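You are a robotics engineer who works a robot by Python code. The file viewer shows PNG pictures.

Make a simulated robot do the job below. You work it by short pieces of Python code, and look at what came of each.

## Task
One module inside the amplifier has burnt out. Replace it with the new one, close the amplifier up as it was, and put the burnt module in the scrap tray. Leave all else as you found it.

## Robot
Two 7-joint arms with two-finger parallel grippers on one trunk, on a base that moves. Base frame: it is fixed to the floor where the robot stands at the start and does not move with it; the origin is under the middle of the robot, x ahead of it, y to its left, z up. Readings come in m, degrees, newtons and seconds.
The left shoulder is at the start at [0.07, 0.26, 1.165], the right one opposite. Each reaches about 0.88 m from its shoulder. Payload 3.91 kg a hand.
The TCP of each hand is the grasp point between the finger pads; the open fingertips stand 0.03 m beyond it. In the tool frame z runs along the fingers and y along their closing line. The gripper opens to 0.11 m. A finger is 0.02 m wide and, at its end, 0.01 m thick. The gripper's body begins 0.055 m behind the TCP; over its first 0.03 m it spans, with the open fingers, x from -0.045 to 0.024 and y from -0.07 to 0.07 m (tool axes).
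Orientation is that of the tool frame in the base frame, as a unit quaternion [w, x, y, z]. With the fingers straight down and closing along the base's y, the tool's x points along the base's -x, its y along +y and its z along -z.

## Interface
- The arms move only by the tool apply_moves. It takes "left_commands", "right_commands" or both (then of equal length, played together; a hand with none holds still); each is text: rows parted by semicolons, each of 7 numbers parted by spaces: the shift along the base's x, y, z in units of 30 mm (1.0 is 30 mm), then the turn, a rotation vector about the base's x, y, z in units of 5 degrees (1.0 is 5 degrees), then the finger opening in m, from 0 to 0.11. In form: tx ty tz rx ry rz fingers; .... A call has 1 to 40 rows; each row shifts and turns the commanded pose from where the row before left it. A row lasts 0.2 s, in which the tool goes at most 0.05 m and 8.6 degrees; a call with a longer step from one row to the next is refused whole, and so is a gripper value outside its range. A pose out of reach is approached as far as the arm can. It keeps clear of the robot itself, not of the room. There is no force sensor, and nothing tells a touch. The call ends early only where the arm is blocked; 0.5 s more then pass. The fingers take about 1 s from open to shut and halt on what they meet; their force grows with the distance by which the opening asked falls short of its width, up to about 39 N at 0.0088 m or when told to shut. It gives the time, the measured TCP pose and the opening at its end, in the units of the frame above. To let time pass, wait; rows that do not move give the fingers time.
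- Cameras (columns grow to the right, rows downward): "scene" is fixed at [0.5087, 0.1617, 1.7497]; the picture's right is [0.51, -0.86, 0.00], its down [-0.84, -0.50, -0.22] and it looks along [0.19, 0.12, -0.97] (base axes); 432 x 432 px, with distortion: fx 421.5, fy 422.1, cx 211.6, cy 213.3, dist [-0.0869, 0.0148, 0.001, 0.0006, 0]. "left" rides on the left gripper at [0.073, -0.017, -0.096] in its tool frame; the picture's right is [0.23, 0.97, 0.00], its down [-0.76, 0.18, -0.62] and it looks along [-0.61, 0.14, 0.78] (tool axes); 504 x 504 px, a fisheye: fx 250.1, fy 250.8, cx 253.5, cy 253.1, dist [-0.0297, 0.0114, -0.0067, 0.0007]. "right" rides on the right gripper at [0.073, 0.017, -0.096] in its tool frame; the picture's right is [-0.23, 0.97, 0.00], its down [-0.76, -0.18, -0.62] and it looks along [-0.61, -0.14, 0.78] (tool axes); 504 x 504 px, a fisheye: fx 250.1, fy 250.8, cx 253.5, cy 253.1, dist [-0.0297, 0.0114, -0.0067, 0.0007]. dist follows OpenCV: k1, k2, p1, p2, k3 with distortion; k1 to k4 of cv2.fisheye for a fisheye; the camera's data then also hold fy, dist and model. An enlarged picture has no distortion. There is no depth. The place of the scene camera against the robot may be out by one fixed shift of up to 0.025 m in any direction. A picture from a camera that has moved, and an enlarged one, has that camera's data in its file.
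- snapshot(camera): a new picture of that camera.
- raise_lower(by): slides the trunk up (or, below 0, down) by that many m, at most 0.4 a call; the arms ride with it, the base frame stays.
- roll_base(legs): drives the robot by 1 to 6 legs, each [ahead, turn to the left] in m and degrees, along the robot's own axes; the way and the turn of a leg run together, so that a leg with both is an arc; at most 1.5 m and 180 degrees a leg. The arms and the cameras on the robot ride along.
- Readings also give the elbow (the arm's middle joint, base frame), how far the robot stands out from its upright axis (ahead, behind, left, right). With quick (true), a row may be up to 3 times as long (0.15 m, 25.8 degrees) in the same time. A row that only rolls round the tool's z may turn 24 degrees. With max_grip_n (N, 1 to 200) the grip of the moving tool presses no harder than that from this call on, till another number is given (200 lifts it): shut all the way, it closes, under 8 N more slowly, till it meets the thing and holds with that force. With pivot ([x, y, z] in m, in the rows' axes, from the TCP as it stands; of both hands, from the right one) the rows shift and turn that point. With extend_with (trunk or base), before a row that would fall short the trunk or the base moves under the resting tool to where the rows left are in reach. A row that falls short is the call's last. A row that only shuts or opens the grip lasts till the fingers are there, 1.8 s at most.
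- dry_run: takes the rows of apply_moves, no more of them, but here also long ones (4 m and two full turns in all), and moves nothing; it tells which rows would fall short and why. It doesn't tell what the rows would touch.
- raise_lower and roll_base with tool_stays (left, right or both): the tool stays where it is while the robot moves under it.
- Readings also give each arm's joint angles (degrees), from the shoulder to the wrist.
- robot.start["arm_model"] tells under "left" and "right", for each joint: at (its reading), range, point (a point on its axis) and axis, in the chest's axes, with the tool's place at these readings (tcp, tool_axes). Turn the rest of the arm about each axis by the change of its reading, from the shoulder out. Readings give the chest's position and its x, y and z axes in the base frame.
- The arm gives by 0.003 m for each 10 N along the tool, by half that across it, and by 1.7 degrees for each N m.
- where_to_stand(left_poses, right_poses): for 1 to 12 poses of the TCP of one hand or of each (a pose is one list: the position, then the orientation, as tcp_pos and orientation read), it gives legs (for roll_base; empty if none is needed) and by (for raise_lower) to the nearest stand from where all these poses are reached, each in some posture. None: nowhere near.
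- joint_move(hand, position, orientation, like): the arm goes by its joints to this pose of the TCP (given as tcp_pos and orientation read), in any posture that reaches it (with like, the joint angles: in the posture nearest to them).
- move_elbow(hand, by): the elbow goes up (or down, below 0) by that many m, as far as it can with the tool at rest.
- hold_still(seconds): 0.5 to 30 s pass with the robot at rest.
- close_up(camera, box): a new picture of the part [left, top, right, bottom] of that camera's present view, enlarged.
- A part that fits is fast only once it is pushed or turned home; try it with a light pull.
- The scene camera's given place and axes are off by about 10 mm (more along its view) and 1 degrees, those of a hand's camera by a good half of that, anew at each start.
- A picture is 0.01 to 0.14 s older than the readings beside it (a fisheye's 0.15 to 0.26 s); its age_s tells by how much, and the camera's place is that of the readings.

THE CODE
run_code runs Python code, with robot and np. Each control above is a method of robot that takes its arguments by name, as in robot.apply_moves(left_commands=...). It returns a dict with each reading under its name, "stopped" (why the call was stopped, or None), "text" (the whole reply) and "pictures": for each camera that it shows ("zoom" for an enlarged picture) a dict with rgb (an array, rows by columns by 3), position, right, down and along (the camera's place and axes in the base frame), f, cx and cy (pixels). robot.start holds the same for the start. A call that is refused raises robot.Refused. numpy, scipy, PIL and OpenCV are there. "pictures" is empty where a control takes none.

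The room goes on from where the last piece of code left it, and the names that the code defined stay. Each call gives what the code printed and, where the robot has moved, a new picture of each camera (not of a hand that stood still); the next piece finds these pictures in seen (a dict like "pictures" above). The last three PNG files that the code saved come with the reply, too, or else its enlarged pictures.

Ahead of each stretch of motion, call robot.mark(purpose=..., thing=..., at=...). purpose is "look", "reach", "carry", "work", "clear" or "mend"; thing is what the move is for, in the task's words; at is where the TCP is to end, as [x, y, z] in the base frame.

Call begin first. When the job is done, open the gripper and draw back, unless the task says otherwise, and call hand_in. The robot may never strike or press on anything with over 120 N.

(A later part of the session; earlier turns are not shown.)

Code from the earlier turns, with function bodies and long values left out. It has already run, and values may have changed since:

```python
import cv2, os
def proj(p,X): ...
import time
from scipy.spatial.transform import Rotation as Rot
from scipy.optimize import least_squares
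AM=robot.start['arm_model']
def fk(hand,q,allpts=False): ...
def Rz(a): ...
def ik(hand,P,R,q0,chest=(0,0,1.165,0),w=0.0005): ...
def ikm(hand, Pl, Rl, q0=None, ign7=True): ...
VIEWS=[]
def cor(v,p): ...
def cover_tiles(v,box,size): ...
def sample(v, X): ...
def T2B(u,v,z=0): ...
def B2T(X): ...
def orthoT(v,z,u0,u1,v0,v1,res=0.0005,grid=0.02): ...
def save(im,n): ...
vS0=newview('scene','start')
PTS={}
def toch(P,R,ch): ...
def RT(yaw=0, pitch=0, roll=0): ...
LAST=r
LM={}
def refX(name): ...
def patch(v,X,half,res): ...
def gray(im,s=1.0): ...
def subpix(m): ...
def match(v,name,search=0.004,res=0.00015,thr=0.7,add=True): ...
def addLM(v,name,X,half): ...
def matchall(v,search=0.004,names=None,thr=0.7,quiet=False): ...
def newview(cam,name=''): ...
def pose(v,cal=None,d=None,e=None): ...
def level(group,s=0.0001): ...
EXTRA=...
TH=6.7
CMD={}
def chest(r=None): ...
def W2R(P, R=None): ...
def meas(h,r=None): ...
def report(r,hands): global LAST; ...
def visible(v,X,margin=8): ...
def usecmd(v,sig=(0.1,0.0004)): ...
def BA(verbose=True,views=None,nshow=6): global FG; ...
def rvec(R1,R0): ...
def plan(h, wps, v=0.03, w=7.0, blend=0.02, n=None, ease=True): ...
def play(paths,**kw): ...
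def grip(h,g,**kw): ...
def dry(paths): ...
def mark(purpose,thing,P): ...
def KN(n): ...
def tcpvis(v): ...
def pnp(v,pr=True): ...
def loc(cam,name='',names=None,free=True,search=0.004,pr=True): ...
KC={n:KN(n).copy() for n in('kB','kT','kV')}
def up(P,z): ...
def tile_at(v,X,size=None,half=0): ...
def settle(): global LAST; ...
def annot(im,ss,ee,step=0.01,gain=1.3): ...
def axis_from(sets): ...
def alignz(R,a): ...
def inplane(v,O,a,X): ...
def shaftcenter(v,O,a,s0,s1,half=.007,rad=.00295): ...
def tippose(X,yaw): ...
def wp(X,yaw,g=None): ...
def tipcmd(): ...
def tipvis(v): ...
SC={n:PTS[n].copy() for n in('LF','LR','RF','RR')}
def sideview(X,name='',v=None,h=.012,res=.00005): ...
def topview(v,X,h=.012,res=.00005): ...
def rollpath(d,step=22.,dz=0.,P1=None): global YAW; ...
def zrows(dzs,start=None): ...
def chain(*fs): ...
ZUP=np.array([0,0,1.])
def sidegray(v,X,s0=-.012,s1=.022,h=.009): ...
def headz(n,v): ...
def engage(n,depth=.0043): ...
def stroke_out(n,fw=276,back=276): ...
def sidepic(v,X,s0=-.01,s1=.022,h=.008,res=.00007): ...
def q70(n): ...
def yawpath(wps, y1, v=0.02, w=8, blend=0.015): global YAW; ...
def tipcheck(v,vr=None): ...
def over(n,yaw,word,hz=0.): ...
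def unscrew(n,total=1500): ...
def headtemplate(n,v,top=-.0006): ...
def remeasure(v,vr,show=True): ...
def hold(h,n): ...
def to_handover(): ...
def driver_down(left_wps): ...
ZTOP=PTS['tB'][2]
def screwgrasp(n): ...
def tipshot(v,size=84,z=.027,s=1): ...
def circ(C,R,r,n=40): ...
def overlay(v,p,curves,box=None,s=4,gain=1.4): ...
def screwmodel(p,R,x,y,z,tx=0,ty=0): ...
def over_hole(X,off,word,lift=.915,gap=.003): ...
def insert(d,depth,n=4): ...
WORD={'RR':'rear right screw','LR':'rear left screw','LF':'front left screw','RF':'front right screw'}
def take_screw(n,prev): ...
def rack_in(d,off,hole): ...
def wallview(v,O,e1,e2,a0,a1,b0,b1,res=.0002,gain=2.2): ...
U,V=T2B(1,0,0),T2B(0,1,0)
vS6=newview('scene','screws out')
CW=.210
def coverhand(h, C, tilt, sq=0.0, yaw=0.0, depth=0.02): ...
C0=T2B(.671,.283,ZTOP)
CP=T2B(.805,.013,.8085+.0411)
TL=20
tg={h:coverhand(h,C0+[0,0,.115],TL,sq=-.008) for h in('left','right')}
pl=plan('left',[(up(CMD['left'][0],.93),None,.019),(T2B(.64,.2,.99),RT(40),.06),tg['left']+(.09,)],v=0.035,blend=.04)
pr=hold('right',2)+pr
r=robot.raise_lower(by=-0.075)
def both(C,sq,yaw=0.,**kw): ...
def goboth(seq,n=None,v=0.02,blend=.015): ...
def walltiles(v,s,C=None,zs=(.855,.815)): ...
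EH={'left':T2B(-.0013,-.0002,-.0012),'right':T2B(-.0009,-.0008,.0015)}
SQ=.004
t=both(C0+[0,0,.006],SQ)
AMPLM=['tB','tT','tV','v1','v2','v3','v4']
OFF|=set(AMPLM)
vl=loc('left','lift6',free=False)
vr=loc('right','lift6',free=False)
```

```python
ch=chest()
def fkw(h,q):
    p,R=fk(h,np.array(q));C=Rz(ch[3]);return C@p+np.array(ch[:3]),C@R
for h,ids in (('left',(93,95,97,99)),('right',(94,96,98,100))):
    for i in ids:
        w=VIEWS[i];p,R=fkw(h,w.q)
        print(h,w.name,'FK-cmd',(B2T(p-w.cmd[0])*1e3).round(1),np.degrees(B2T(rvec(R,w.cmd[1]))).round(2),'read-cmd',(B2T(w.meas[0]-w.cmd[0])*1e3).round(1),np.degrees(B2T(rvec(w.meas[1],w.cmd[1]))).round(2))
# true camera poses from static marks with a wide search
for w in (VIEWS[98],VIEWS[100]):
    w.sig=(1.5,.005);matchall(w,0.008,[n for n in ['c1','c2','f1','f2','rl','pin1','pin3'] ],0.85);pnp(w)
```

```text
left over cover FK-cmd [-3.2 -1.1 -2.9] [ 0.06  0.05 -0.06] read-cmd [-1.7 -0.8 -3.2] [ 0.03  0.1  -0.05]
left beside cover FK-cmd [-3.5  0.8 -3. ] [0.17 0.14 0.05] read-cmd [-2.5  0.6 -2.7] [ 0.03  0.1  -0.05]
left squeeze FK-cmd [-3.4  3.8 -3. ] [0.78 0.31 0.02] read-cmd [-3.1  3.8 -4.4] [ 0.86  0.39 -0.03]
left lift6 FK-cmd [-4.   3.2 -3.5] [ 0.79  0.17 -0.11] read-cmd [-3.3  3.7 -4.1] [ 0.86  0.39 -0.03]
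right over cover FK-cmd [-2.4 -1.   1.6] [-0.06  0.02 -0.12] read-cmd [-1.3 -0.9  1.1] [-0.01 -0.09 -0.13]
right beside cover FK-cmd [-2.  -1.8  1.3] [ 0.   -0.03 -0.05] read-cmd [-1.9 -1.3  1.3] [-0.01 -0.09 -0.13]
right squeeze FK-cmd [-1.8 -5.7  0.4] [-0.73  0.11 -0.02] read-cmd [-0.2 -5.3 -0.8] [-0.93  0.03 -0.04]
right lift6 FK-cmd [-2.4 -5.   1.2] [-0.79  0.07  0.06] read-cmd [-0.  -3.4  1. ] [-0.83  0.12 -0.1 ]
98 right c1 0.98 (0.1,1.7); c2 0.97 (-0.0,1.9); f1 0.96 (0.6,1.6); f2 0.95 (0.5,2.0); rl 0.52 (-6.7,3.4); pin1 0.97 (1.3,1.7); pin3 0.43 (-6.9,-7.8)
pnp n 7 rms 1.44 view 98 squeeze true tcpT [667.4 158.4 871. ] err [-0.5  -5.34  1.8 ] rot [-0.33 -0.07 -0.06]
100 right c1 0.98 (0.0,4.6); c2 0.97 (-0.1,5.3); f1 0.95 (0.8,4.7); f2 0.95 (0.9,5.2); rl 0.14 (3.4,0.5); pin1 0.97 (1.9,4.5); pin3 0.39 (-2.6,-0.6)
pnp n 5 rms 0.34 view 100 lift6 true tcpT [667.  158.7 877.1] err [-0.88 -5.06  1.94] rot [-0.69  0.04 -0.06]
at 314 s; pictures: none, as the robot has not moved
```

```python
def jac(h,q,off=np.zeros(3)):
    q=np.array(q,float);p,R=fk(h,q);J=np.zeros((6,7))
    for i in range(7):
        d=np.zeros(7);d[i]=.01;p2,R2=fk(h,q+d);J[:3,i]=(p2+R2@off-p-R@off)/np.radians(.01);J[3:,i]=rvec(R2,R)/np.radians(.01)
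    return J,R
for h,q in (('left',AM['left']['at']),('right',AM['right']['at']),('left',[96.6,37.8,-125.7,122.3,-60.1,-11.6,1.1])):
    J,R=jac(h,q);Jt=R.T@J[:3]
    print(h,'lever^2 per joint along tool x,y,z\n',(Jt**2).round(3),(Jt**2)[:,:4].sum(1).round(3))
C=Rz(ch[3])
for h,i in (('left',97),('right',98)):
    J,R=jac(h,VIEWS[i].q,np.array([-.0097,0,.029]));Jv=B2T((C@J[:3]).T).T;Jw=B2T((C@J[3:]).T).T
    print(h,'v lever',Jv[1].round(3),'z lever',Jv[2].round(3),'rot u',Jw[0].round(2),'u lever',Jv[0].round(3))
```

```text
left lever^2 per joint along tool x,y,z
 [[0.008 0.006 0.037 0.06  0.029 0.018 0.   ]
 [0.    0.003 0.055 0.026 0.028 0.018 0.   ]
 [0.126 0.037 0.048 0.021 0.    0.    0.   ]] [0.111 0.083 0.232]
right lever^2 per joint along tool x,y,z
 [[0.011 0.059 0.02  0.06  0.001 0.035 0.   ]
 [0.    0.081 0.079 0.009 0.058 0.001 0.   ]
 [0.149 0.019 0.053 0.016 0.    0.    0.   ]] [0.15  0.168 0.237]
left lever^2 per joint along tool x,y,z
 [[0.13  0.002 0.025 0.133 0.    0.036 0.   ]
 [0.005 0.086 0.128 0.003 0.069 0.    0.   ]
 [0.117 0.    0.04  0.002 0.    0.    0.   ]] [0.289 0.222 0.158]
left v lever [-0.068  0.36  -0.22  -0.206 -0.239 -0.102 -0.   ] z lever [ 0.381 -0.006  0.31   0.034  0.091  0.042 -0.   ] rot u [-0.2  -0.08 -0.6  -0.22 -0.86 -0.5   0.  ] u lever [ 0.336 -0.006  0.273 -0.342  0.147 -0.19   0.01 ]
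right v lever [-0.068 -0.523  0.292  0.146  0.257  0.075 -0.   ] z lever [ 0.424 -0.037  0.349  0.023  0.099  0.03  -0.   ] rot u [-0.2  -0.09  0.99  0.1   0.93  0.37 -0.  ] u lever [ 0.335  0.291  0.065 -0.329  0.109 -0.203  0.01 ]
at 314 s; pictures: none, as the robot has not moved
```

```python
CJ=np.array([1/770.]*4+[.0297]*3);EDGE=np.array([-.0097,0,.029])
def preload(h,P,R,F,q=None,fz=0.):
    # commanded pose that makes the edge at (P,R) push inward with F newtons (and carry fz)
    c=chest();s=1 if h=='left' else -1
    if q is None:
        q,e=ik(h,*W2R(P,R),np.array(LAST[h+'_joint angles']),c,w=.02)
    J,_=jac(h,q,EDGE);C=Rz(c[3]);J=np.vstack([C@J[:3],C@J[3:]])
    d=J@(CJ*(J[:3].T@(-s*F*V+[0,0,fz])));R2=Rot.from_rotvec(d[3:]).as_matrix()@R
    return P+R@EDGE+d[:3]-R2@EDGE,R2
def bothF(C,F,yaw=0.,fz=0.,sq=0.):
    out={}
    for h in('left','right'):
        P,R=coverhand(h,C,TL,sq,yaw,DEPTH);P,R=preload(h,P,R,F,fz=fz);out[h]=(P-EH[h],R,None)
    return out
DEPTH=.022
t1=bothF(C0,1.2);t2=bothF(C0,8)
for h in t2: print(h,B2T(t2[h][0]-CMD[h][0])*1e3,np.degrees(B2T(rvec(t2[h][1],CMD[h][1]))))
mark('mend','cover',t2['left'][0])
paths={}
for h in t2:
    a=plan(h,[t1[h]],n=2);sv=CMD[h];CMD[h]=t1[h][:2];paths[h]=a+plan(h,[t2[h]],n=6);CMD[h]=sv
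play(paths);settle()
def dev(C):
    for h in('left','right'):
        p,R=meas(h);P,Rr=coverhand(h,C,TL,0,0,DEPTH);print(h,'edge vs nominal',(B2T(p+R@EDGE-P-Rr@EDGE)*1e3).round(1),np.degrees(B2T(rvec(R,Rr))).round(2))
dev(C0)
```

```text
left [  3.828  -12.7144  -1.7861] [-3.5688 -0.6171 -0.4625]
right [ 0.9079 15.2654 -1.5439] [ 3.8162 -0.369   0.4529]
left t=316.2 cmdT [672.1 390.5 876.1] err [-3.9 16.4 -4. ] rot [3.31 0.4  0.81] grip 0.09 q [94.1, 65.1, -110.5, 114.1, -56.4, 4.9, 59.7] chest z 1.1875
right t=316.2 cmdT [668.8 179.  873.7] err [  2.2 -21.4  -0.4] rot [-3.34  0.18 -0.19] grip 0.0894 q [84.4, -4.5, -94.6, 74.7, -65.7, 3.3, 67.4] chest z 1.1875
left edge vs nominal [ 1.4 -0.2  3.5] [-0.26 -0.23  0.34]
right edge vs nominal [ 4.  -1.1  4.6] [ 0.38 -0.25  0.17]
at 317 s; pictures: scene, right
```

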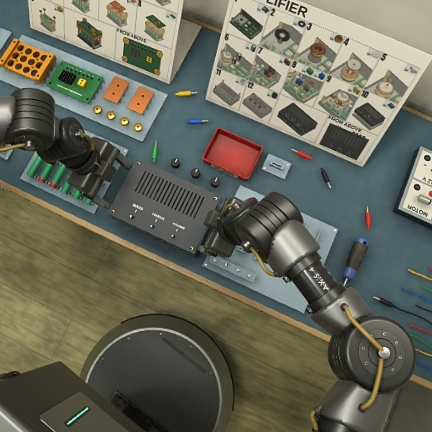

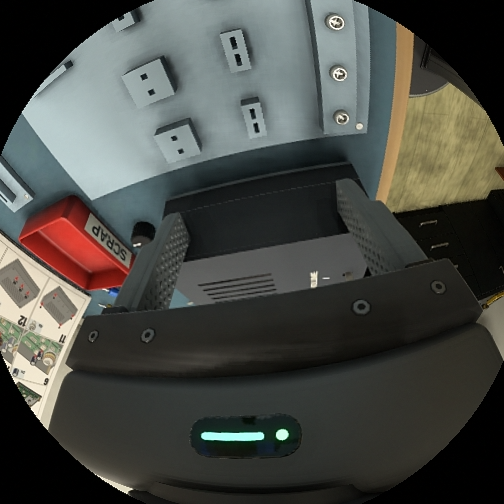

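```python
def locm(cam,name='',names=None,pr=True):
    # pose from the readings (hand under load), refined by landmarks
    v=newview(cam,name);v.cmd=meas(cam);v.grip=LAST[cam+'_grip_width'];usecmd(v,(0.25,0.0015));v.q=LAST[cam+'_joint angles']
    ns=[n for n in (LM if names is None else names) if n not in OFF and visible(v,PTS[n])]
    for n in ns:
        q=cor(v,v.full);u,w=proj(q,PTS[n])[0];need=(LM[n][1]+0.003)/np.linalg.norm(PTS[n]-q['position'])*q['f']
        if not any(b[0]<u-need and u+need<b[2] and b[1]<w-need and w+need<b[3] for b in [t['box'] for t in v.tiles]): tile_at(v,PTS[n],size=max(84,need*2.4))
    if ns:
        matchall(v,0.005,ns,0.88,True);pnp(v,False);matchall(v,0.0015,ns,0.88,True)
    v.err=pnp(v,pr);return v
t=bothF(C0+[0,0,.012],8);mark('carry','cover',t['left'][0])
goboth([t],n=6);settle();dev(C0+[0,0,.012])
vl=locm('left','lift12');vr=locm('right','lift12')
walltiles(vl,1);walltiles(vr,-1)
def walls(vl,vr,z1=.89): save(np.vstack([wallview(vl,T2B(0,.388,0),U,ZUP,.58,.77,.795,z1),wallview(vr,T2B(0,.178,0),U,ZUP,.58,.77,.795,z1)]),'a.png')
walls(vl,vr)
```

```text
left t=318.2 cmdT [672.  390.6 888.1] err [-4.2 17.3 -6.8] rot [3.47 0.35 0.61] grip 0.09 q [95.4, 65.4, -109.8, 114.8, -58.0, 5.7, 60.4] chest z 1.1877
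right t=318.2 cmdT [668.8 179.  885.6] err [  1.6 -21.7   0.4] rot [-3.49  0.22 -0.36] grip 0.0894 q [85.4, -4.5, -93.7, 75.4, -66.7, 3.8, 68.2] chest z 1.1877
left edge vs nominal [1.  0.8 0.8] [-0.09 -0.28  0.1 ]
right edge vs nominal [ 3.4 -1.5  5.4] [ 0.32 -0.15  0.11]
pnp n 0 rms 0.00 view 101 lift12 true tcpT [667.8 407.9 881.5] err [0. 0. 0.] rot [-0. -0.  0.]
pnp n 5 rms 0.20 view 102 lift12 true tcpT [670.3 158.7 885.6] err [-0.06  1.3  -0.42] rot [ 0.04 -0.06 -0.  ]
at 319 s; pictures: scene, right, left, a.png
```

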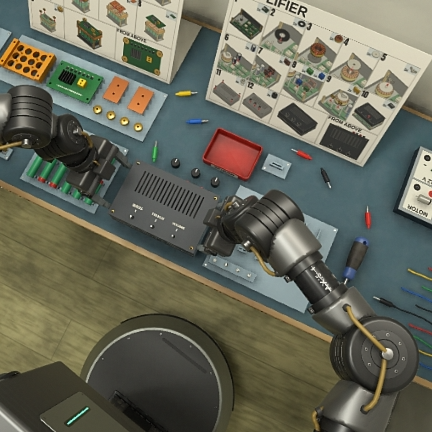

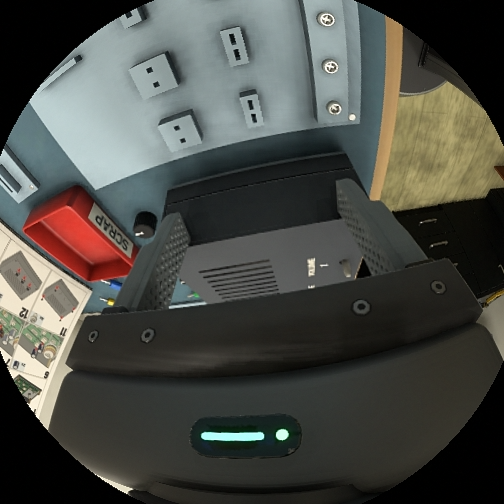

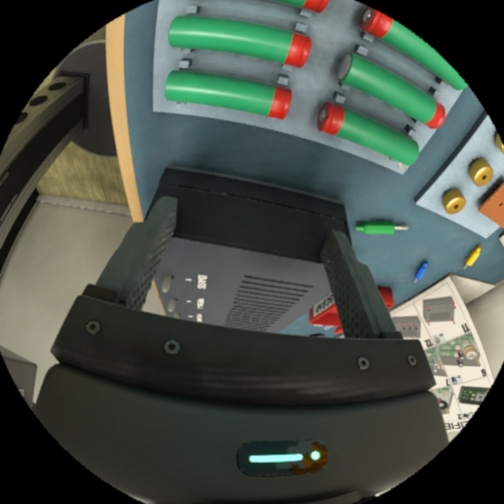

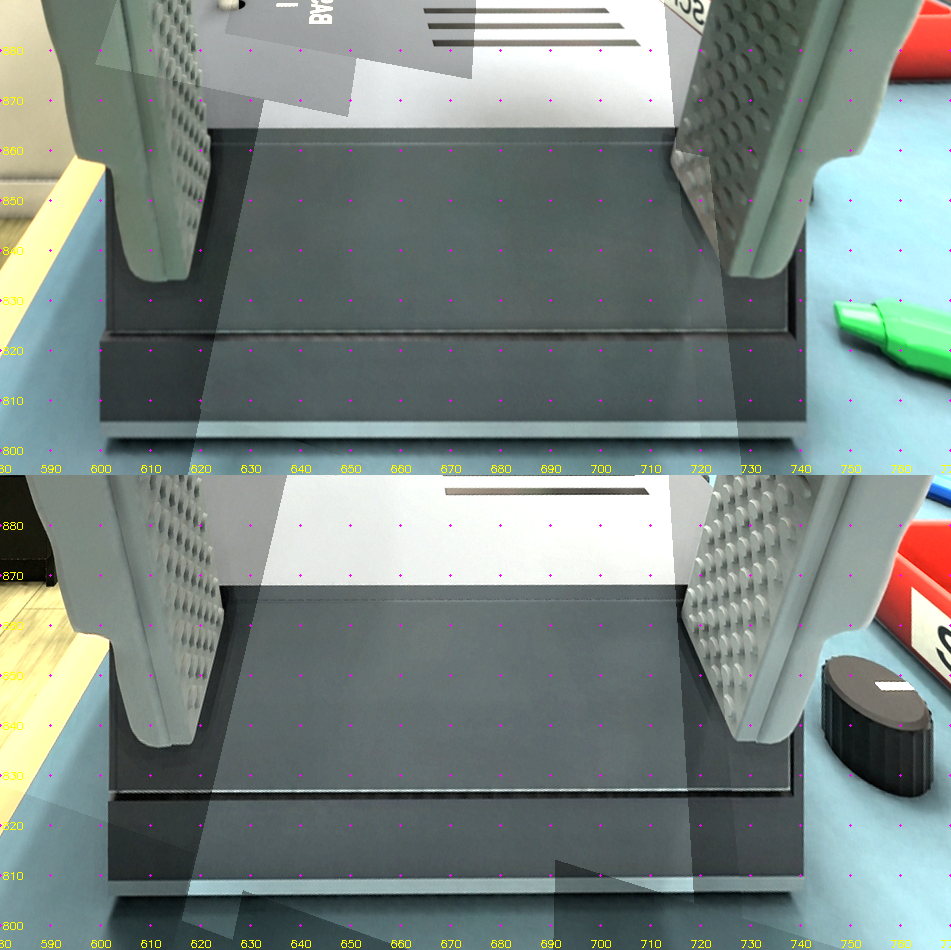

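```python
ims=[]
for w,vv in ((VIEWS[95],.388),(vl,.388),(VIEWS[96],.178),(vr,.178)):
    if w in (vl,vr):
        for u_ in (.605,.735): tile_at(w,T2B(u_,vv,.825))
    ims.append(np.hstack([wallview(w,T2B(0,vv,0),U,ZUP,a,a+.04,.815,.835,.00008,3) for a in (.595,.707)]))
save(np.vstack(ims),'a.png')
vs=newview('scene','lift12');cover_tiles(vs,[100,145,230,265],72)
save(orthoT(vs,ZTOP,0.59,0.755,0.165,0.40,0.0002,0.01),'b.png')
for n in AMPLM: print(n,match(vs,n,.004,add=False))
```

```text
tB (0.9917727112770081, array([ 0.0009, -0.0005,  0.    ]))
tT (0.9806622862815857, array([ 0.0009, -0.0004,  0.    ]))
tV (0.9876596927642822, array([ 0.0008, -0.0003,  0.    ]))
v1 (0.9870585203170776, array([ 0.0009, -0.0005,  0.    ]))
v2 (0.983421802520752, array([ 0.0009, -0.0005,  0.    ]))
v3 (0.9813236594200134, array([ 0.0008, -0.0005,  0.    ]))
v4 (0.9889458417892456, array([ 0.0008, -0.0003,  0.    ]))
at 319 s; pictures: a.png, b.png
```

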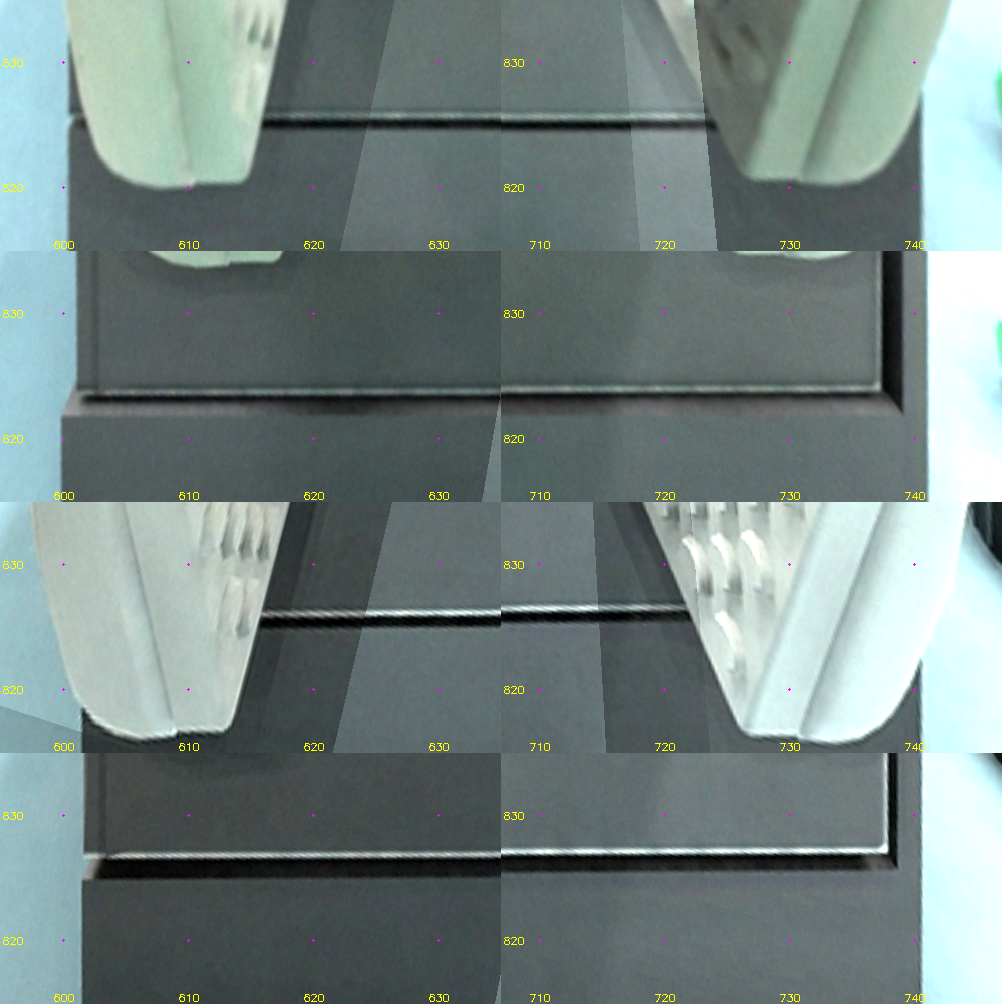

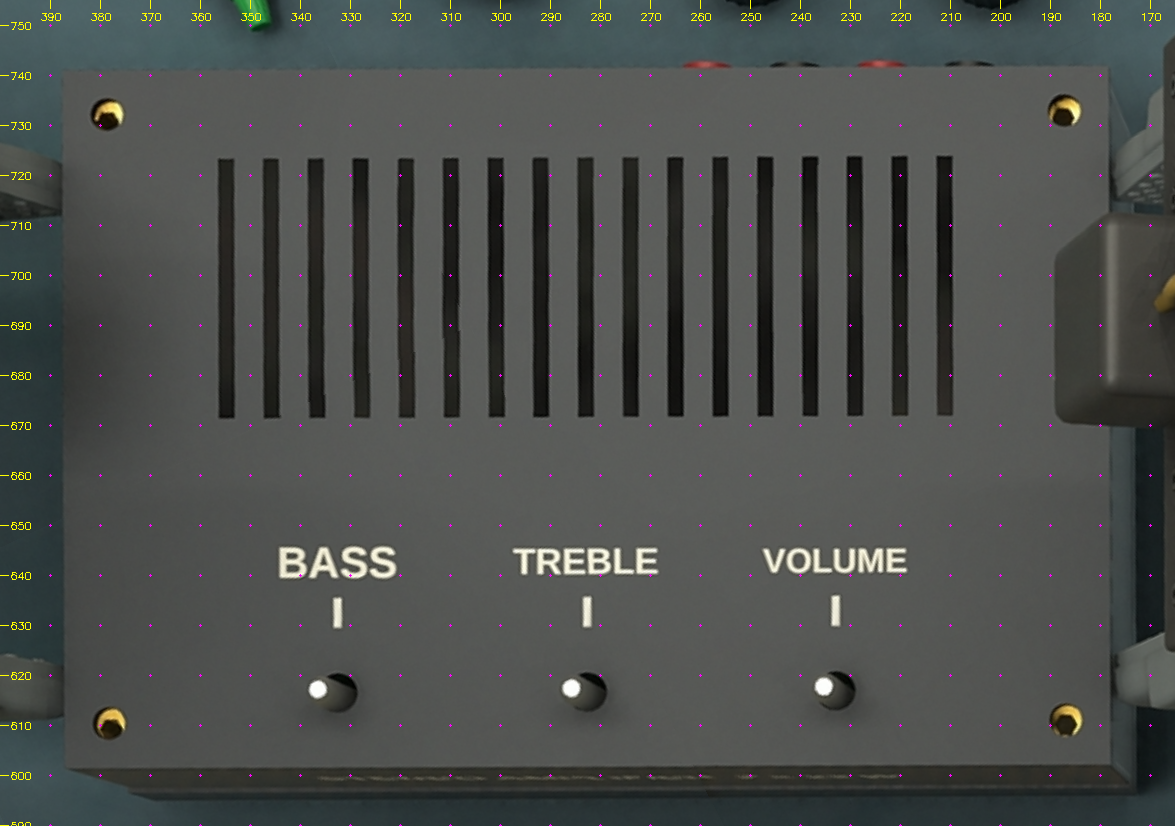

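```python
WG=.055;TL=28;DEPTH=.022;UG=-.005
def edgeof(h): return np.array([0,(-1 if h=='left' else 1)*WG/2,.029])
oldhand=coverhand
rel={h:(lambda t:(t[0]-EH[h],t[1],None))(oldhand(h,C0+[0,0,.014],20,-.007,0,.022)) for h in('left','right')}
def coverhand(h,C,tilt,sq=0.,yaw=0.,depth=None):
    s=1 if h=='left' else -1;Q=Rz(yaw);depth=DEPTH if depth is None else depth
    R=Q@Rot.from_rotvec(U*np.radians(-s*tilt)).as_matrix()@RT(0)
    E=np.array(C)+Q@(V*s*(CW/2-sq)+U*UG)-[0,0,depth]
    return E-R@edgeof(h),R
def preload(h,P,R,F,q=None,fz=0.):
    c=chest();s=1 if h=='left' else -1;E=edgeof(h)
    if q is None: q,e=ik(h,*W2R(P,R),np.array(LAST[h+'_joint angles']),c,w=.02)
    J,_=jac(h,q,E);C=Rz(c[3]);J=np.vstack([C@J[:3],C@J[3:]])
    d=J@(CJ*(J[:3].T@(-s*F*V+[0,0,fz])));R2=Rot.from_rotvec(d[3:]).as_matrix()@R
    return P+R@E+d[:3]-R2@E,R2
def dev(C,yaw=0.):
    o={}
    for h in('left','right'):
        p,R=meas(h);P,Rr=coverhand(h,C,TL,0,yaw);o[h]=p+R@edgeof(h)-P-Rr@edgeof(h);print(h,'edge vs nominal',(B2T(o[h])*1e3).round(1),np.degrees(B2T(rvec(R,Rr))).round(2),'grip',LAST[h+'_grip_width'])
    return o
for h in('left','right'):
    o=[]
    for C in (C0,C0+[0,0,.07],CP+[0,0,.085],CP):
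        q,m,e=ikm(h,*toch(*coverhand(h,C,TL),chest()),ign7=False);o.append((q.round().tolist(),round(m),round(e,4)))
    print(h,o)
t1=both(C0+[0,0,.045],-.012);t2=both(C0+[0,0,.002],-.005)
paths={}
for h in('left','right'):
    a=plan(h,[rel[h]],n=5);sv=CMD[h];CMD[h]=rel[h][:2]
    paths[h]=a+plan(h,[(rel[h][0]+[0,0,.04],None,None),t1[h][:2]+(WG,),t2[h]],v=.02,w=8,blend=.01,n=19);CMD[h]=sv
    # lowest finger corner over the cover, and nearest approach to its wall
    worst=1
    for p,R,g in paths[h][5:]:
        for sx in(-.0097,.0097):
            for y in (-g/2-.01,-g/2,g/2,g/2+.01):
                X=B2T(p+R@np.array([sx,y,.0295]));worst=min(worst,max(X[2]-ZTOP,abs(X[1]-.283)-.105))
    print(h,'least clearance',worst)
dry(paths)
```

```text
left [([93.0, 66.0, -109.0, 115.0, -50.0, 8.0, -30.0], 29, np.float64(0.0)), ([107.0, 67.0, -113.0, 119.0, -55.0, 15.0, -24.0], 25, np.float64(0.0)), ([99.0, 21.0, -110.0, 78.0, -48.0, 20.0, -13.0], 36, np.float64(0.0)), ([89.0, 20.0, -108.0, 73.0, -46.0, 15.0, -20.0], 38, np.float64(0.0))]
right [([87.0, -4.0, -101.0, 78.0, -53.0, 8.0, -17.0], 19, np.float64(0.0)), ([97.0, -4.0, -101.0, 82.0, -52.0, 14.0, -10.0], 19, np.float64(0.0)), ([98.0, 7.0, -120.0, 47.0, -54.0, 49.0, -48.0], 27, np.float64(0.0)), ([89.0, 4.0, -120.0, 38.0, -52.0, 47.0, -53.0], 27, np.float64(0.0))]
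left least clearance 0.004965264218607032
right least clearance 0.0038794621567945775
every row is in reach
at 319 s; pictures: scene
```

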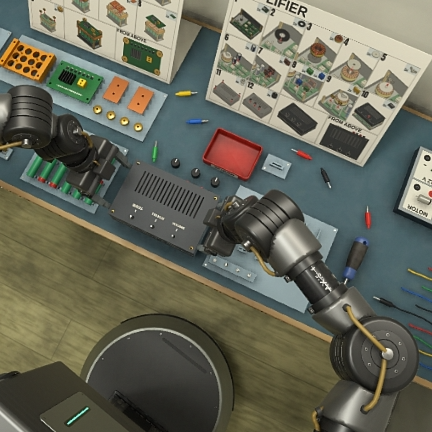

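```python
mark('mend','cover',t2['left'][0])
play(paths);settle()
vs=newview('scene','regrip');cover_tiles(vs,[100,145,230,265],72)
for n in AMPLM: print(n,match(vs,n,.004,add=False))
vl=locm('left','beside2');vr=locm('right','beside2');dev(C0)
save(np.hstack([tipshot(vl,250),tipshot(vr,250)]),'a.png')
```

```text
left t=324.2 cmdT [667.3 382.5 886.5] err [-4.   0.6 -2.6] rot [0.2  0.29 0.2 ] grip 0.0552 q [95.1, 66.1, -112.8, 115.0, -48.8, 8.8, -30.1] chest z 1.1909
right t=324.2 cmdT [666.9 184.5 883.8] err [-1.6 -0.4  1.7] rot [-0.07  0.01 -0.08] grip 0.0547 q [91.1, -4.4, -107.7, 80.1, -45.4, 11.3, -12.8] chest z 1.1909
tB (0.9838896989822388, array([-0.0002, -0.0004,  0.    ]))
tT (0.9817333221435547, array([-0.0005, -0.0003,  0.    ]))
tV (0.9831104874610901, array([-0.0008, -0.0002,  0.    ]))
v1 (0.5029481649398804, array([-0.0002,  0.0014,  0.    ]))
v2 (0.9827965497970581, array([-0.0001, -0.0007,  0.    ]))
v3 (0.9767025113105774, array([-0.001 , -0.0007,  0.    ]))
v4 (0.42156341671943665, array([0.0011, 0.0032, 0.    ]))
pnp n 0 rms 0.00 view 105 beside2 true tcpT [663.3 383.2 884. ] err [0. 0. 0.] rot [-0. -0.  0.]
pnp n 4 rms 0.21 view 106 beside2 true tcpT [665.1 184.7 886.1] err [-0.35  0.66  0.47] rot [ 0.01  0.   -0.08]
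left edge vs nominal [-2.8  5.9  0.7] [0.08 0.19 0.22] grip 0.0552
right edge vs nominal [-0.6 -4.7  2.3] [-0.07  0.01 -0.08] grip 0.0547
at 325 s; pictures: scene, right, left, a.png
```

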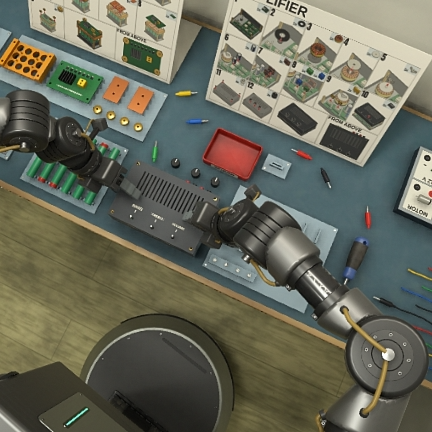

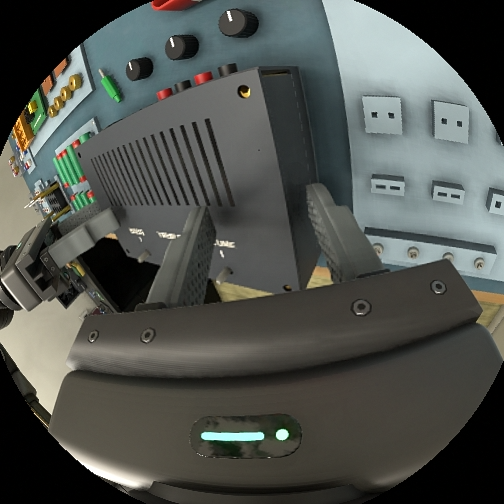

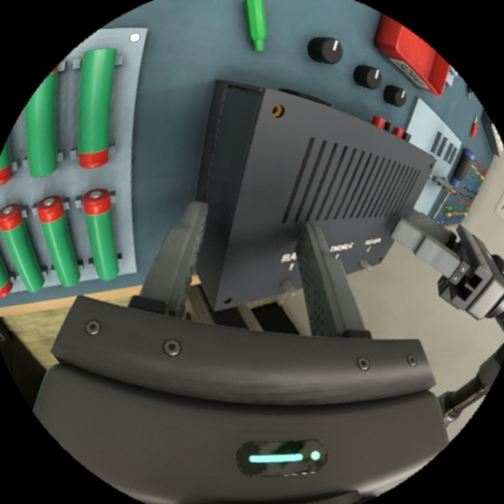

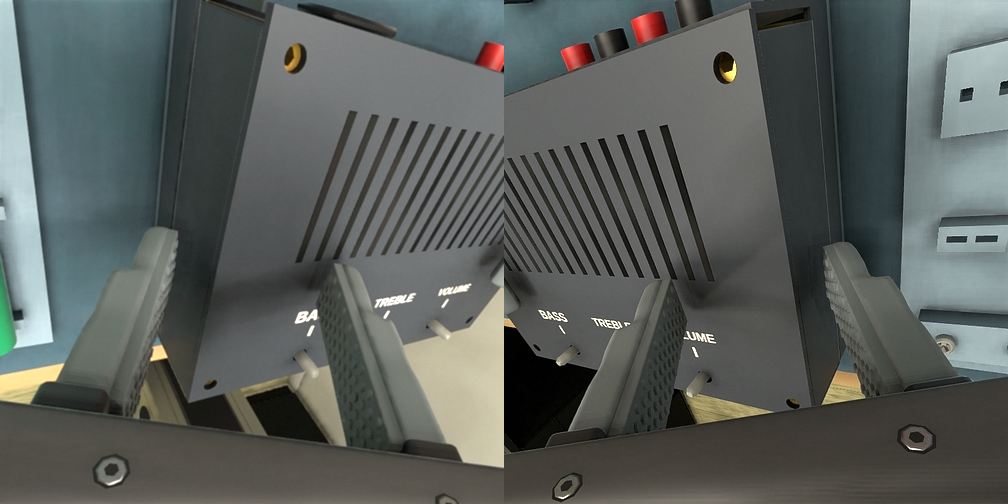

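```python
tile_at(vS6,T2B(.78,.44,.808));cover_tiles(vS6,[160,130,240,200],72)
save(np.hstack([orthoT(vS6,.8075,.74,.82,.42,.48,.0002,.01),orthoT(vS6,.8195,.74,.82,.19,.335,.0002,.01)]),'a.png')
```

```text
at 325 s; pictures: a.png
```

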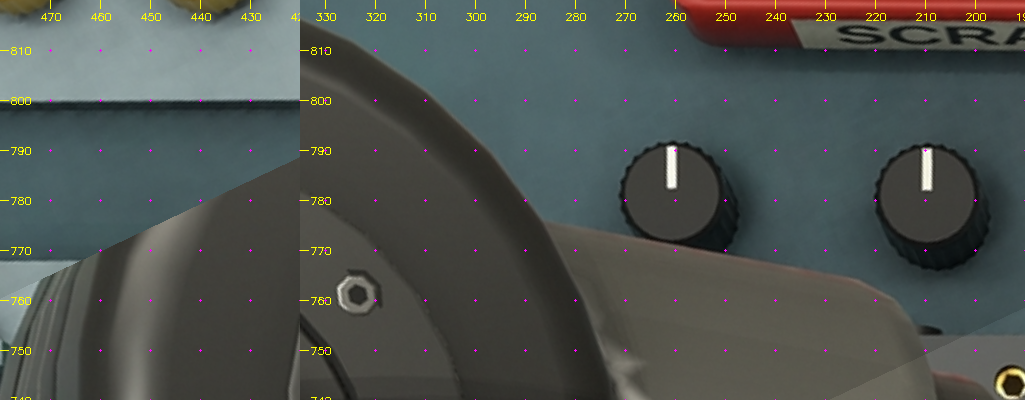

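```python
tile_at(vs,T2B(.76,.44,.808));cover_tiles(vs,[160,130,240,200],72)
save(np.hstack([orthoT(vS0,.8075,.74,.82,.42,.48,.0002,.01),orthoT(vs,.8195,.74,.82,.19,.335,.0002,.01)]),'a.png')
```

```text
at 325 s; pictures: a.png
```

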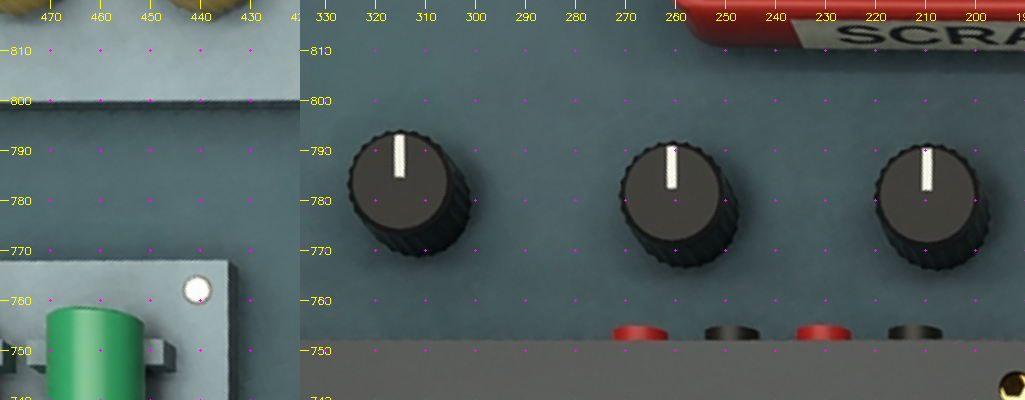

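```python
addLM(vS0,'pin5',T2B(.762,.4406,.8075),.004);PTS['pin5'][2]=PTS['pin1'][2];PTS['pin5']=refX('pin5')
for n,(u_,v_) in dict(pB=(.789,.3151),pT=(.7866,.2608),pV=(.7863,.2097)).items(): addLM(vs,n,T2B(u_,v_,.8195),.0055)
for n,(u_,v_) in dict(v5=(.7228,.3105),v6=(.7229,.2565),v7=(.671,.2834)).items(): addLM(vS0,n,T2B(u_,v_,ZTOP),.006);AMPLM.append(n);OFF.add(n)
NEW=['pin5','pB','pT','pV']
for w in [VIEWS[i] for i in (22,25,27,30,32,34,36,38,45,53,63,31,61)]:
    ns=[n for n in NEW if visible(w,PTS[n])]
    if ns: matchall(w,.003,ns,.9)
```

```text
22 left pin5 0.83 (0.1,0.1); pB 0.97 (0.2,-0.2); pT 0.97 (0.1,-0.1); pV 0.98 (0.1,0.0)
25 left pin5 0.82 (0.1,0.1); pB 0.98 (0.2,-0.2); pT 0.98 (0.1,-0.1); pV 0.98 (0.2,0.0)
27 left pT 0.94 (0.1,-0.1); pV 0.99 (0.1,-0.0)
30 left pT 0.92 (0.1,-0.2); pV 0.98 (0.1,-0.1)
32 left pin5 0.56 (-1.6,-1.7); pB 0.23 (2.7,-2.4); pT 0.00 (-2.8,3.1); pV 0.35 (2.3,2.4)
34 left pin5 0.44 (-0.8,-0.5); pB 0.00 (3.1,-2.1); pT 0.00 (-3.1,-0.7); pV 0.00 (3.1,-2.4)
36 left pin5 0.47 (-0.5,-0.1); pB 0.94 (-0.4,-0.0); pT 0.96 (-0.3,-0.0); pV 0.96 (-0.3,0.1)
38 left pin5 0.19 (-2.8,-0.4); pB 0.00 (3.1,0.0); pT 0.96 (-0.3,-0.1); pV 0.97 (-0.3,-0.0)
45 left pin5 0.40 (-2.9,1.6); pB 0.57 (1.3,-0.8); pT 0.64 (1.4,-0.8); pV 0.90 (0.2,-0.1)
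53 left pin5 0.98 (0.0,0.1); pB 0.79 (0.8,-0.2); pT 0.96 (0.2,0.2); pV 0.98 (0.1,0.4)
63 left pin5 0.79 (-0.0,-0.1); pB 0.99 (-0.3,0.1); pT 0.70 (-0.1,-0.2)
31 right pin5 0.37 (-1.5,-2.8); pB 0.94 (-0.1,-0.9); pT 0.94 (-0.1,-0.7); pV 0.96 (-0.1,-0.6)
61 right pin5 0.00 (3.1,1.2); pB 0.95 (0.1,-0.9); pT 0.95 (0.1,-0.8); pV 0.97 (0.0,-0.6)
at 325 s; pictures: none, as the robot has not moved
```

```python
BAV=set([0,1,2,3,4,5,6,7,8,9,17,19,21,22,27,30,31,32,36,38,45,53,61,63,73,76,77,78,80,82,84,86,88,90,94,96,vs.id])
EXTRA.append(level(['pB','pT','pV'],0.0001));EXTRA.append(level(['pin1','pin2','pin5','pin3','pin4'],0.0002));EXTRA[0]=level(AMPLM)
for i in (7,22,73,76,88,32): matchall(VIEWS[i],.001,['v5','v6','v7'],.9,True)
old={n:PTS[n].copy() for n in PTS};t0=time.time()
BA(views=BAV,nshow=0);print(time.time()-t0)
for n in ('tB','v3','LF','RR','h1','c1','tm','pin1','pin5','pB','pT','pV','v5'): print(n,(B2T(PTS[n])*1e3).round(1),(B2T(PTS[n]-old[n])*1e3).round(2))
```

```text
rms 0.25 n 517 finger [ 9.69 55.66 28.66] frms 0.53 bad []
scene [ 0.01 -0.16 -1.01] [  2.6  11.3 -14.9] sd [0.06 0.06 0.04] [0.9 1.  0.9]
left [0.19 0.07 0.15] [-0.6 -4.1  1.5] sd [0.07 0.06 0.06] [0.2 0.4 0.5]
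right [ 0.45  0.39 -0.22] [-4.   6.2  4.2] sd [0.1  0.08 0.08] [0.2 0.3 0.5]
epochs {0: [0.27, 0.05, -0.09]}
 view 1 left start [ 0.06 -0.07  0.18] [ 0.3  0.7 -0.4]
 view 2 right start [ 0.04 -0.    0.02] [-0.3 -0.7 -0.8]
 view 3 left stand [ 0.1  -0.14  0.01] [0.3 0.2 0.9]
 view 4 right stand [ 0.04 -0.14 -0.11] [ 0.5 -3.   0.1]
 view 5 left hover [-0.56  0.2   0.74] [ 0.2  1.4 -1.3]
 view 6 right hover [ 0.03 -0.    0.1 ] [ 0.   0.5 -0.7]
 view 7 left pre bass [ 0.14  0.01 -0.19] [-0.   0.5  0.7]
 view 8 left grip bass [-0.06 -0.04 -0.06] [-0.4  0.8  1. ]
 view 9 left pull bass [ 0.   -0.07 -0.09] [ 0.7 -0.2  0.3]
 view 17 left grip kT [ 0.03 -0.07 -0.07] [2.  0.5 1.1]
 view 19 left grip kV [-0.02 -0.05 -0.05] [0.4 0.5 0.6]
 view 21 right at driver [-0.1  -0.09  0.12] [ 0.7 -0.2 -0.1]
 view 22 left standby [-0.14 -0.03 -0.04] [ 0.1 -0.2  0.7]
 view 27 left at handle [-0.02 -0.28 -0.13] [ 1.   1.3 -0.4]
 view 30 left driver in hand [ 0.14 -0.21 -0.08] [ 0.1  0.8 -0.5]
 view 31 right watch [-0.03  0.08 -0.21] [ 0.6  0.3 -0.4]
 view 32 left over RF [ 0.13 -0.06  0.2 ] [-0.3  0.  -0.8]
 view 36 left RF s1 [ 0.31 -0.07 -0.07] [-0.8  0.   1.2]
 view 38 left RF back [0.08 0.01 0.15] [-0.2  0.1  0.2]
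 view 45 left over RR [0.18 0.15 0.09] [-0.3  0.4 -0.6]
 view 53 left over LR [-0.09  0.09  0.23] [-0.1  0.4  0.5]
 view 61 right side [ 0.01  0.09 -0.2 ] [ 0.6  0.5 -0.2]
 view 63 left over LF [0.   0.08 0.19] [-0.1 -0.1 -0.5]
 view 73 left pre RF [-0.03  0.2   0.04] [-0.1  1.2 -1.5]
 view 76 left lift RF [ 0.28 -0.14  0.06] [-0.5 -1.   0.2]
 view 77 right hover [ 0.19 -0.1   0.17] [-0.2  0.7  1.2]
 view 78 left over hole [ 0.03 -0.25  0.04] [-0.7 -0.9 -0.7]
 view 80 left pre RR [-0.01 -0.11  0.04] [-0.2 -0.5 -0.7]
 view 82 left over hole [-0.07  0.02  0.05] [-1.6 -1.2 -0.2]
 view 84 left pre LR [-0.07  0.07  0.09] [ 0.9 -0.8  0.3]
 view 86 left over hole [-0.27  0.01  0.04] [-0.6 -1.  -1. ]
 view 88 left pre LF [-0.09  0.01  0.03] [ 0.2 -0.1 -0.4]
 view 90 left over hole [-0.06  0.26  0.07] [-0.7  0.2  0.1]
 view 94 right over cover [ 0.13  0.03 -0.07] [-0.5 -0.3  1.6]
 view 96 right beside cover [ 0.17  0.08 -0.05] [-0.2 -1.   1.1]
0.6052999496459961
tB [642.2 333.4 866.5] [ 0.48  0.34 -0.31]
v3 [723.6 211.9 866.4] [ 0.56  0.25 -0.36]
LF [610.  379.1 869.8] [ 0.46  0.37 -0.34]
RR [732.9 187.9 869.8] [ 0.57  0.26 -0.34]
h1 [615.2 132.2 817.3] [ 0.55  0.24 -0.44]
c1 [709.2 131.  816.4] [ 0.58  0.23 -0.45]
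tm [710.5 -72.9 816.2] [ 0.63  0.12 -0.5 ]
pin1 [598.1 147.1 807.8] [ 0.57  0.24 -0.46]
pin5 [762.5 440.9 807.9] [ 0.66  0.57 -0.36]
pB [789.9 315.7 818.5] [ 0.88  0.57 -0.97]
pT [787.5 261.3 818.6] [ 0.86  0.47 -0.94]
pV [787.2 210.1 818.6] [ 0.85  0.43 -0.95]
v5 [723.4 310.9 866.4] [ 0.56  0.37 -0.36]
at 325 s; pictures: none, as the robot has not moved
```

```python
dW=PTS['v5']-old['v5'];SC={n:PTS[n].copy() for n in SC};ZTOP=PTS['tB'][2];KC={n:KN(n).copy() for n in KC}
C0=up(np.mean([SC[n] for n in SC],0),ZTOP);e_=SC['RF']+SC['RR']-SC['LF']-SC['LR'];YAW0=np.degrees(np.arctan2(B2T(e_)[0],-B2T(e_)[1]));print(B2T(C0),YAW0)
COVP={n:PTS[n]-C0 for n in AMPLM}
def matchat(v,name,X,Q,search=.003,res=.00015):
    rv,h=LM[name];T=gray(patch(rv,refX(name),h+0.001,res),1.5);k=int(round(0.001/res));T=T[k:-k,k:-k]
    n=int(round((h+search)/res));g=np.arange(n,-n-1,-1)*res;UU,VV=np.meshgrid(g,g,indexing='ij');B=Q@Rz(TH)
    I=gray(sample(v,X+np.stack([UU,VV,0*UU],-1)@B.T),2.0)
    m=cv2.matchTemplate(I,T,cv2.TM_CCOEFF_NORMED);r,c,sc=subpix(m)
    return sc,X+B@np.array([(m.shape[0]-1)/2-r,(m.shape[1]-1)/2-c,0])*res
def need_tile(v,X,half):
    q=cor(v,v.full);u,w=proj(q,X)[0];need=half/np.linalg.norm(X-q['position'])*q['f'];N=q['rgb'].shape[0]
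    if not any(b[0]<u-need and u+need<b[2] and b[1]<w-need and w+need<b[3] for b in [t['box'] for t in v.tiles]): tile_at(v,X,size=max(N/6,need*2.4))
def coverfit(views,C,Q=np.eye(3),search=.004,pr=True,sz=.003):
    x=np.zeros(6)
    for it,se in enumerate((search,.002,.001)):
        Qx=Rot.from_rotvec(x[:3]).as_matrix()@Q;Cx=C+x[3:];ob=[]
        for k,v in enumerate(views):
            for n in AMPLM:
                X=Cx+Qx@COVP[n]
                if not visible(v,X): continue
                if it==0: need_tile(v,X,.011)
                sc,Y=matchat(v,n,X,Qx,se)
                if sc>(.85 if it==0 else .9): t=pose(v)[1];ob.append((k,n,t,(Y-t)/np.linalg.norm(Y-t)))
        def rs(x):
            Qx=Rot.from_rotvec(x[:3]).as_matrix()@Q
            return np.array([np.cross(C+x[3:]+Qx@COVP[n]-t,d)/(.00012 if views[k].cam=='scene' else .0003) for k,n,t,d in ob]).reshape(-1,3)
        def f(x):
            r=rs(x).ravel();return np.r_[np.sign(r)*np.sqrt(8*(np.sqrt(1+r*r/4)-1)),x/np.array([.02,.02,.02,.005,.005,sz])]
        x=least_squares(f,x,x_scale=.001).x
    Qx=Rot.from_rotvec(x[:3]).as_matrix()@Q;Cx=C+x[3:]
    if pr: print('cover rel. home',(B2T(Cx-C0)*1e3).round(2),'rot',np.degrees(B2T(Rot.from_matrix(Qx).as_rotvec())).round(2),'n',[sum(o[0]==k for o in ob) for k in range(len(views))],'rms %.2f'%np.sqrt((rs(x)**2).mean()))
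    return Cx,Qx
def covlook(C,Q=np.eye(3),name='',search=.004):
    vs=newview('scene',name);vl=locm('left',name);vr=locm('right',name)
    return (vs,vl,vr)+coverfit([vs,vl,vr],C,Q,search)
vs_,vl,vr,Cx,Qx=covlook(C0)
for h,w in (('left',vl),('right',vr)): print(h,'true - cmd',B2T(tcpvis(w)[0]-CMD[h][0])*1e3)
```

```text
[0.6714 0.2836 0.8665] 0.2881319078249443
pnp n 2 rms 0.13 view 108  true tcpT [664.8 383.3 885. ] err [1.46 0.1  0.99] rot [-0.04 -0.13 -0.07]
pnp n 7 rms 0.30 view 109  true tcpT [665.6 185.1 885.7] err [0.14 1.04 0.09] rot [-0.03 -0.04 -0.07]
cover rel. home [-0.53 -0.49 -0.17] rot [-0.03 -0.1  -0.39] n [8, 9, 9] rms 0.18
left true - cmd [-2.4969  0.7871 -1.4899]
right true - cmd [-1.3418  0.6004  1.9055]
at 325 s; pictures: 1244_zoom.png, 1245_zoom.png, 1246_zoom.png
```

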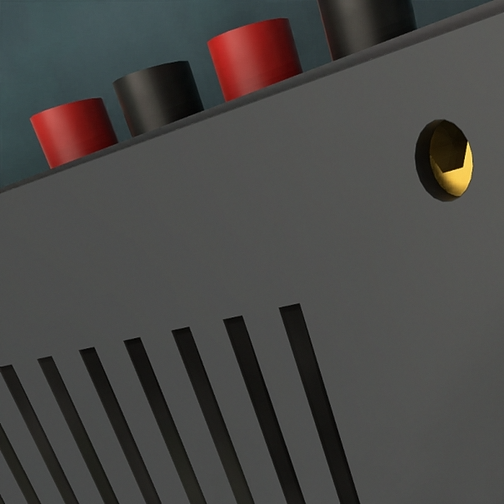

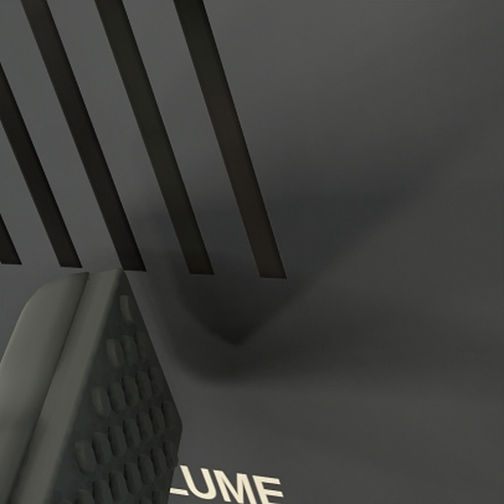

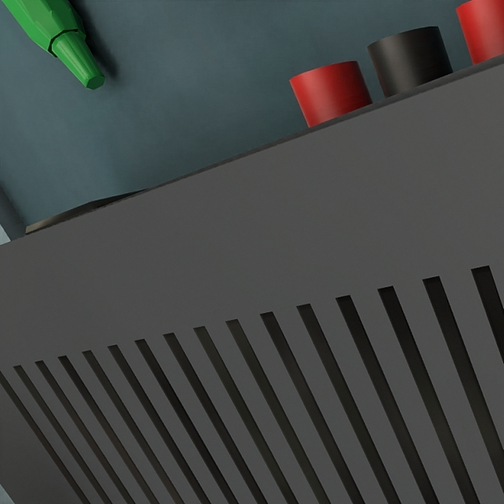

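```python
EH={'left':T2B(-.0025,.0005,-.0015),'right':T2B(-.0013,0,.0018)}
RES={'left':T2B(.003,0,.002),'right':T2B(.0033,0,.0045)}
def bothF(C,F,yaw=0.,fz=0.,sq=0.):
    out={}
    for h in('left','right'):
        P,R=coverhand(h,C,TL,sq,yaw);P,R=preload(h,P,R,F,fz=fz);out[h]=(P-EH[h]-RES[h]*F/8,R,None)
    return out
def seq(parts):
    paths={}
    for h in('left','right'):
        sv=CMD[h];paths[h]=[]
        for t,n in parts:
            paths[h]+=plan(h,[t[h]],n=n);CMD[h]=paths[h][-1][:2]
        CMD[h]=sv
    return paths
t2=bothF(C0,8);mark('work','cover',t2['left'][0])
play(seq([(bothF(C0,0),3),(t2,5)]));dev(C0)
t=bothF(C0+[0,0,.010],8);mark('carry','cover',t['left'][0])
goboth([t],n=5);settle();dev(C0+[0,0,.010])
vs_,vl,vr,Cx,Qx=covlook(C0+[0,0,.008],search=.004)
save(np.hstack([tipshot(vl,250),tipshot(vr,250)]),'a.png')
```

```text
left t=326.9 cmdT [669.3 361.7 890.7] err [-3.6 14.6 -5.1] rot [3.48 0.23 0.63] grip 0.0593 q [94.6, 65.4, -111.9, 115.4, -48.6, 7.9, -29.3] chest z 1.1909
right t=326.9 cmdT [663.9 207.6 885.3] err [  1.8 -17.9  -1.2] rot [-3.62 -0.09 -0.78] grip 0.0588 q [90.7, -4.9, -107.4, 79.5, -45.4, 10.8, -13.3] chest z 1.1909
left edge vs nominal [-0.5 -1.7  2.6] [-0.07 -0.45  0.03] grip 0.0593
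right edge vs nominal [-0.3  0.6  1.1] [ 0.15 -0.53  0.14] grip 0.0588
left t=328.3 cmdT [669.2 361.7 900.6] err [-2.  13.9 -5.7] rot [3.58 0.23 0.66] grip 0.0594 q [95.8, 65.6, -111.3, 115.9, -49.9, 8.6, -28.5] chest z 1.1909
right t=328.3 cmdT [663.9 207.5 895.3] err [  2.1 -16.9  -1.7] rot [-3.72 -0.04 -0.9 ] grip 0.059 q [91.6, -4.8, -106.7, 79.9, -46.0, 11.2, -12.7] chest z 1.1909
left edge vs nominal [ 1.1 -2.2  2. ] [ 0.04 -0.45  0.03] grip 0.0594
right edge vs nominal [-0.1  1.4  0.5] [ 0.04 -0.5   0.03] grip 0.0591
pnp n 4 rms 0.24 view 111  true tcpT [668.  375.4 896.3] err [ 0.79 -0.2   1.33] rot [-0.07 -0.07  0.06]
pnp n 7 rms 0.27 view 112  true tcpT [666.7 190.9 893.6] err [0.76 0.27 0.13] rot [ 0.   -0.07  0.04]
cover rel. home [-0.13 -1.   10.95] rot [ 0.94 -0.36 -0.63] n [7, 8, 8] rms 0.23
at 329 s; pictures: scene, right, left, a.png
```

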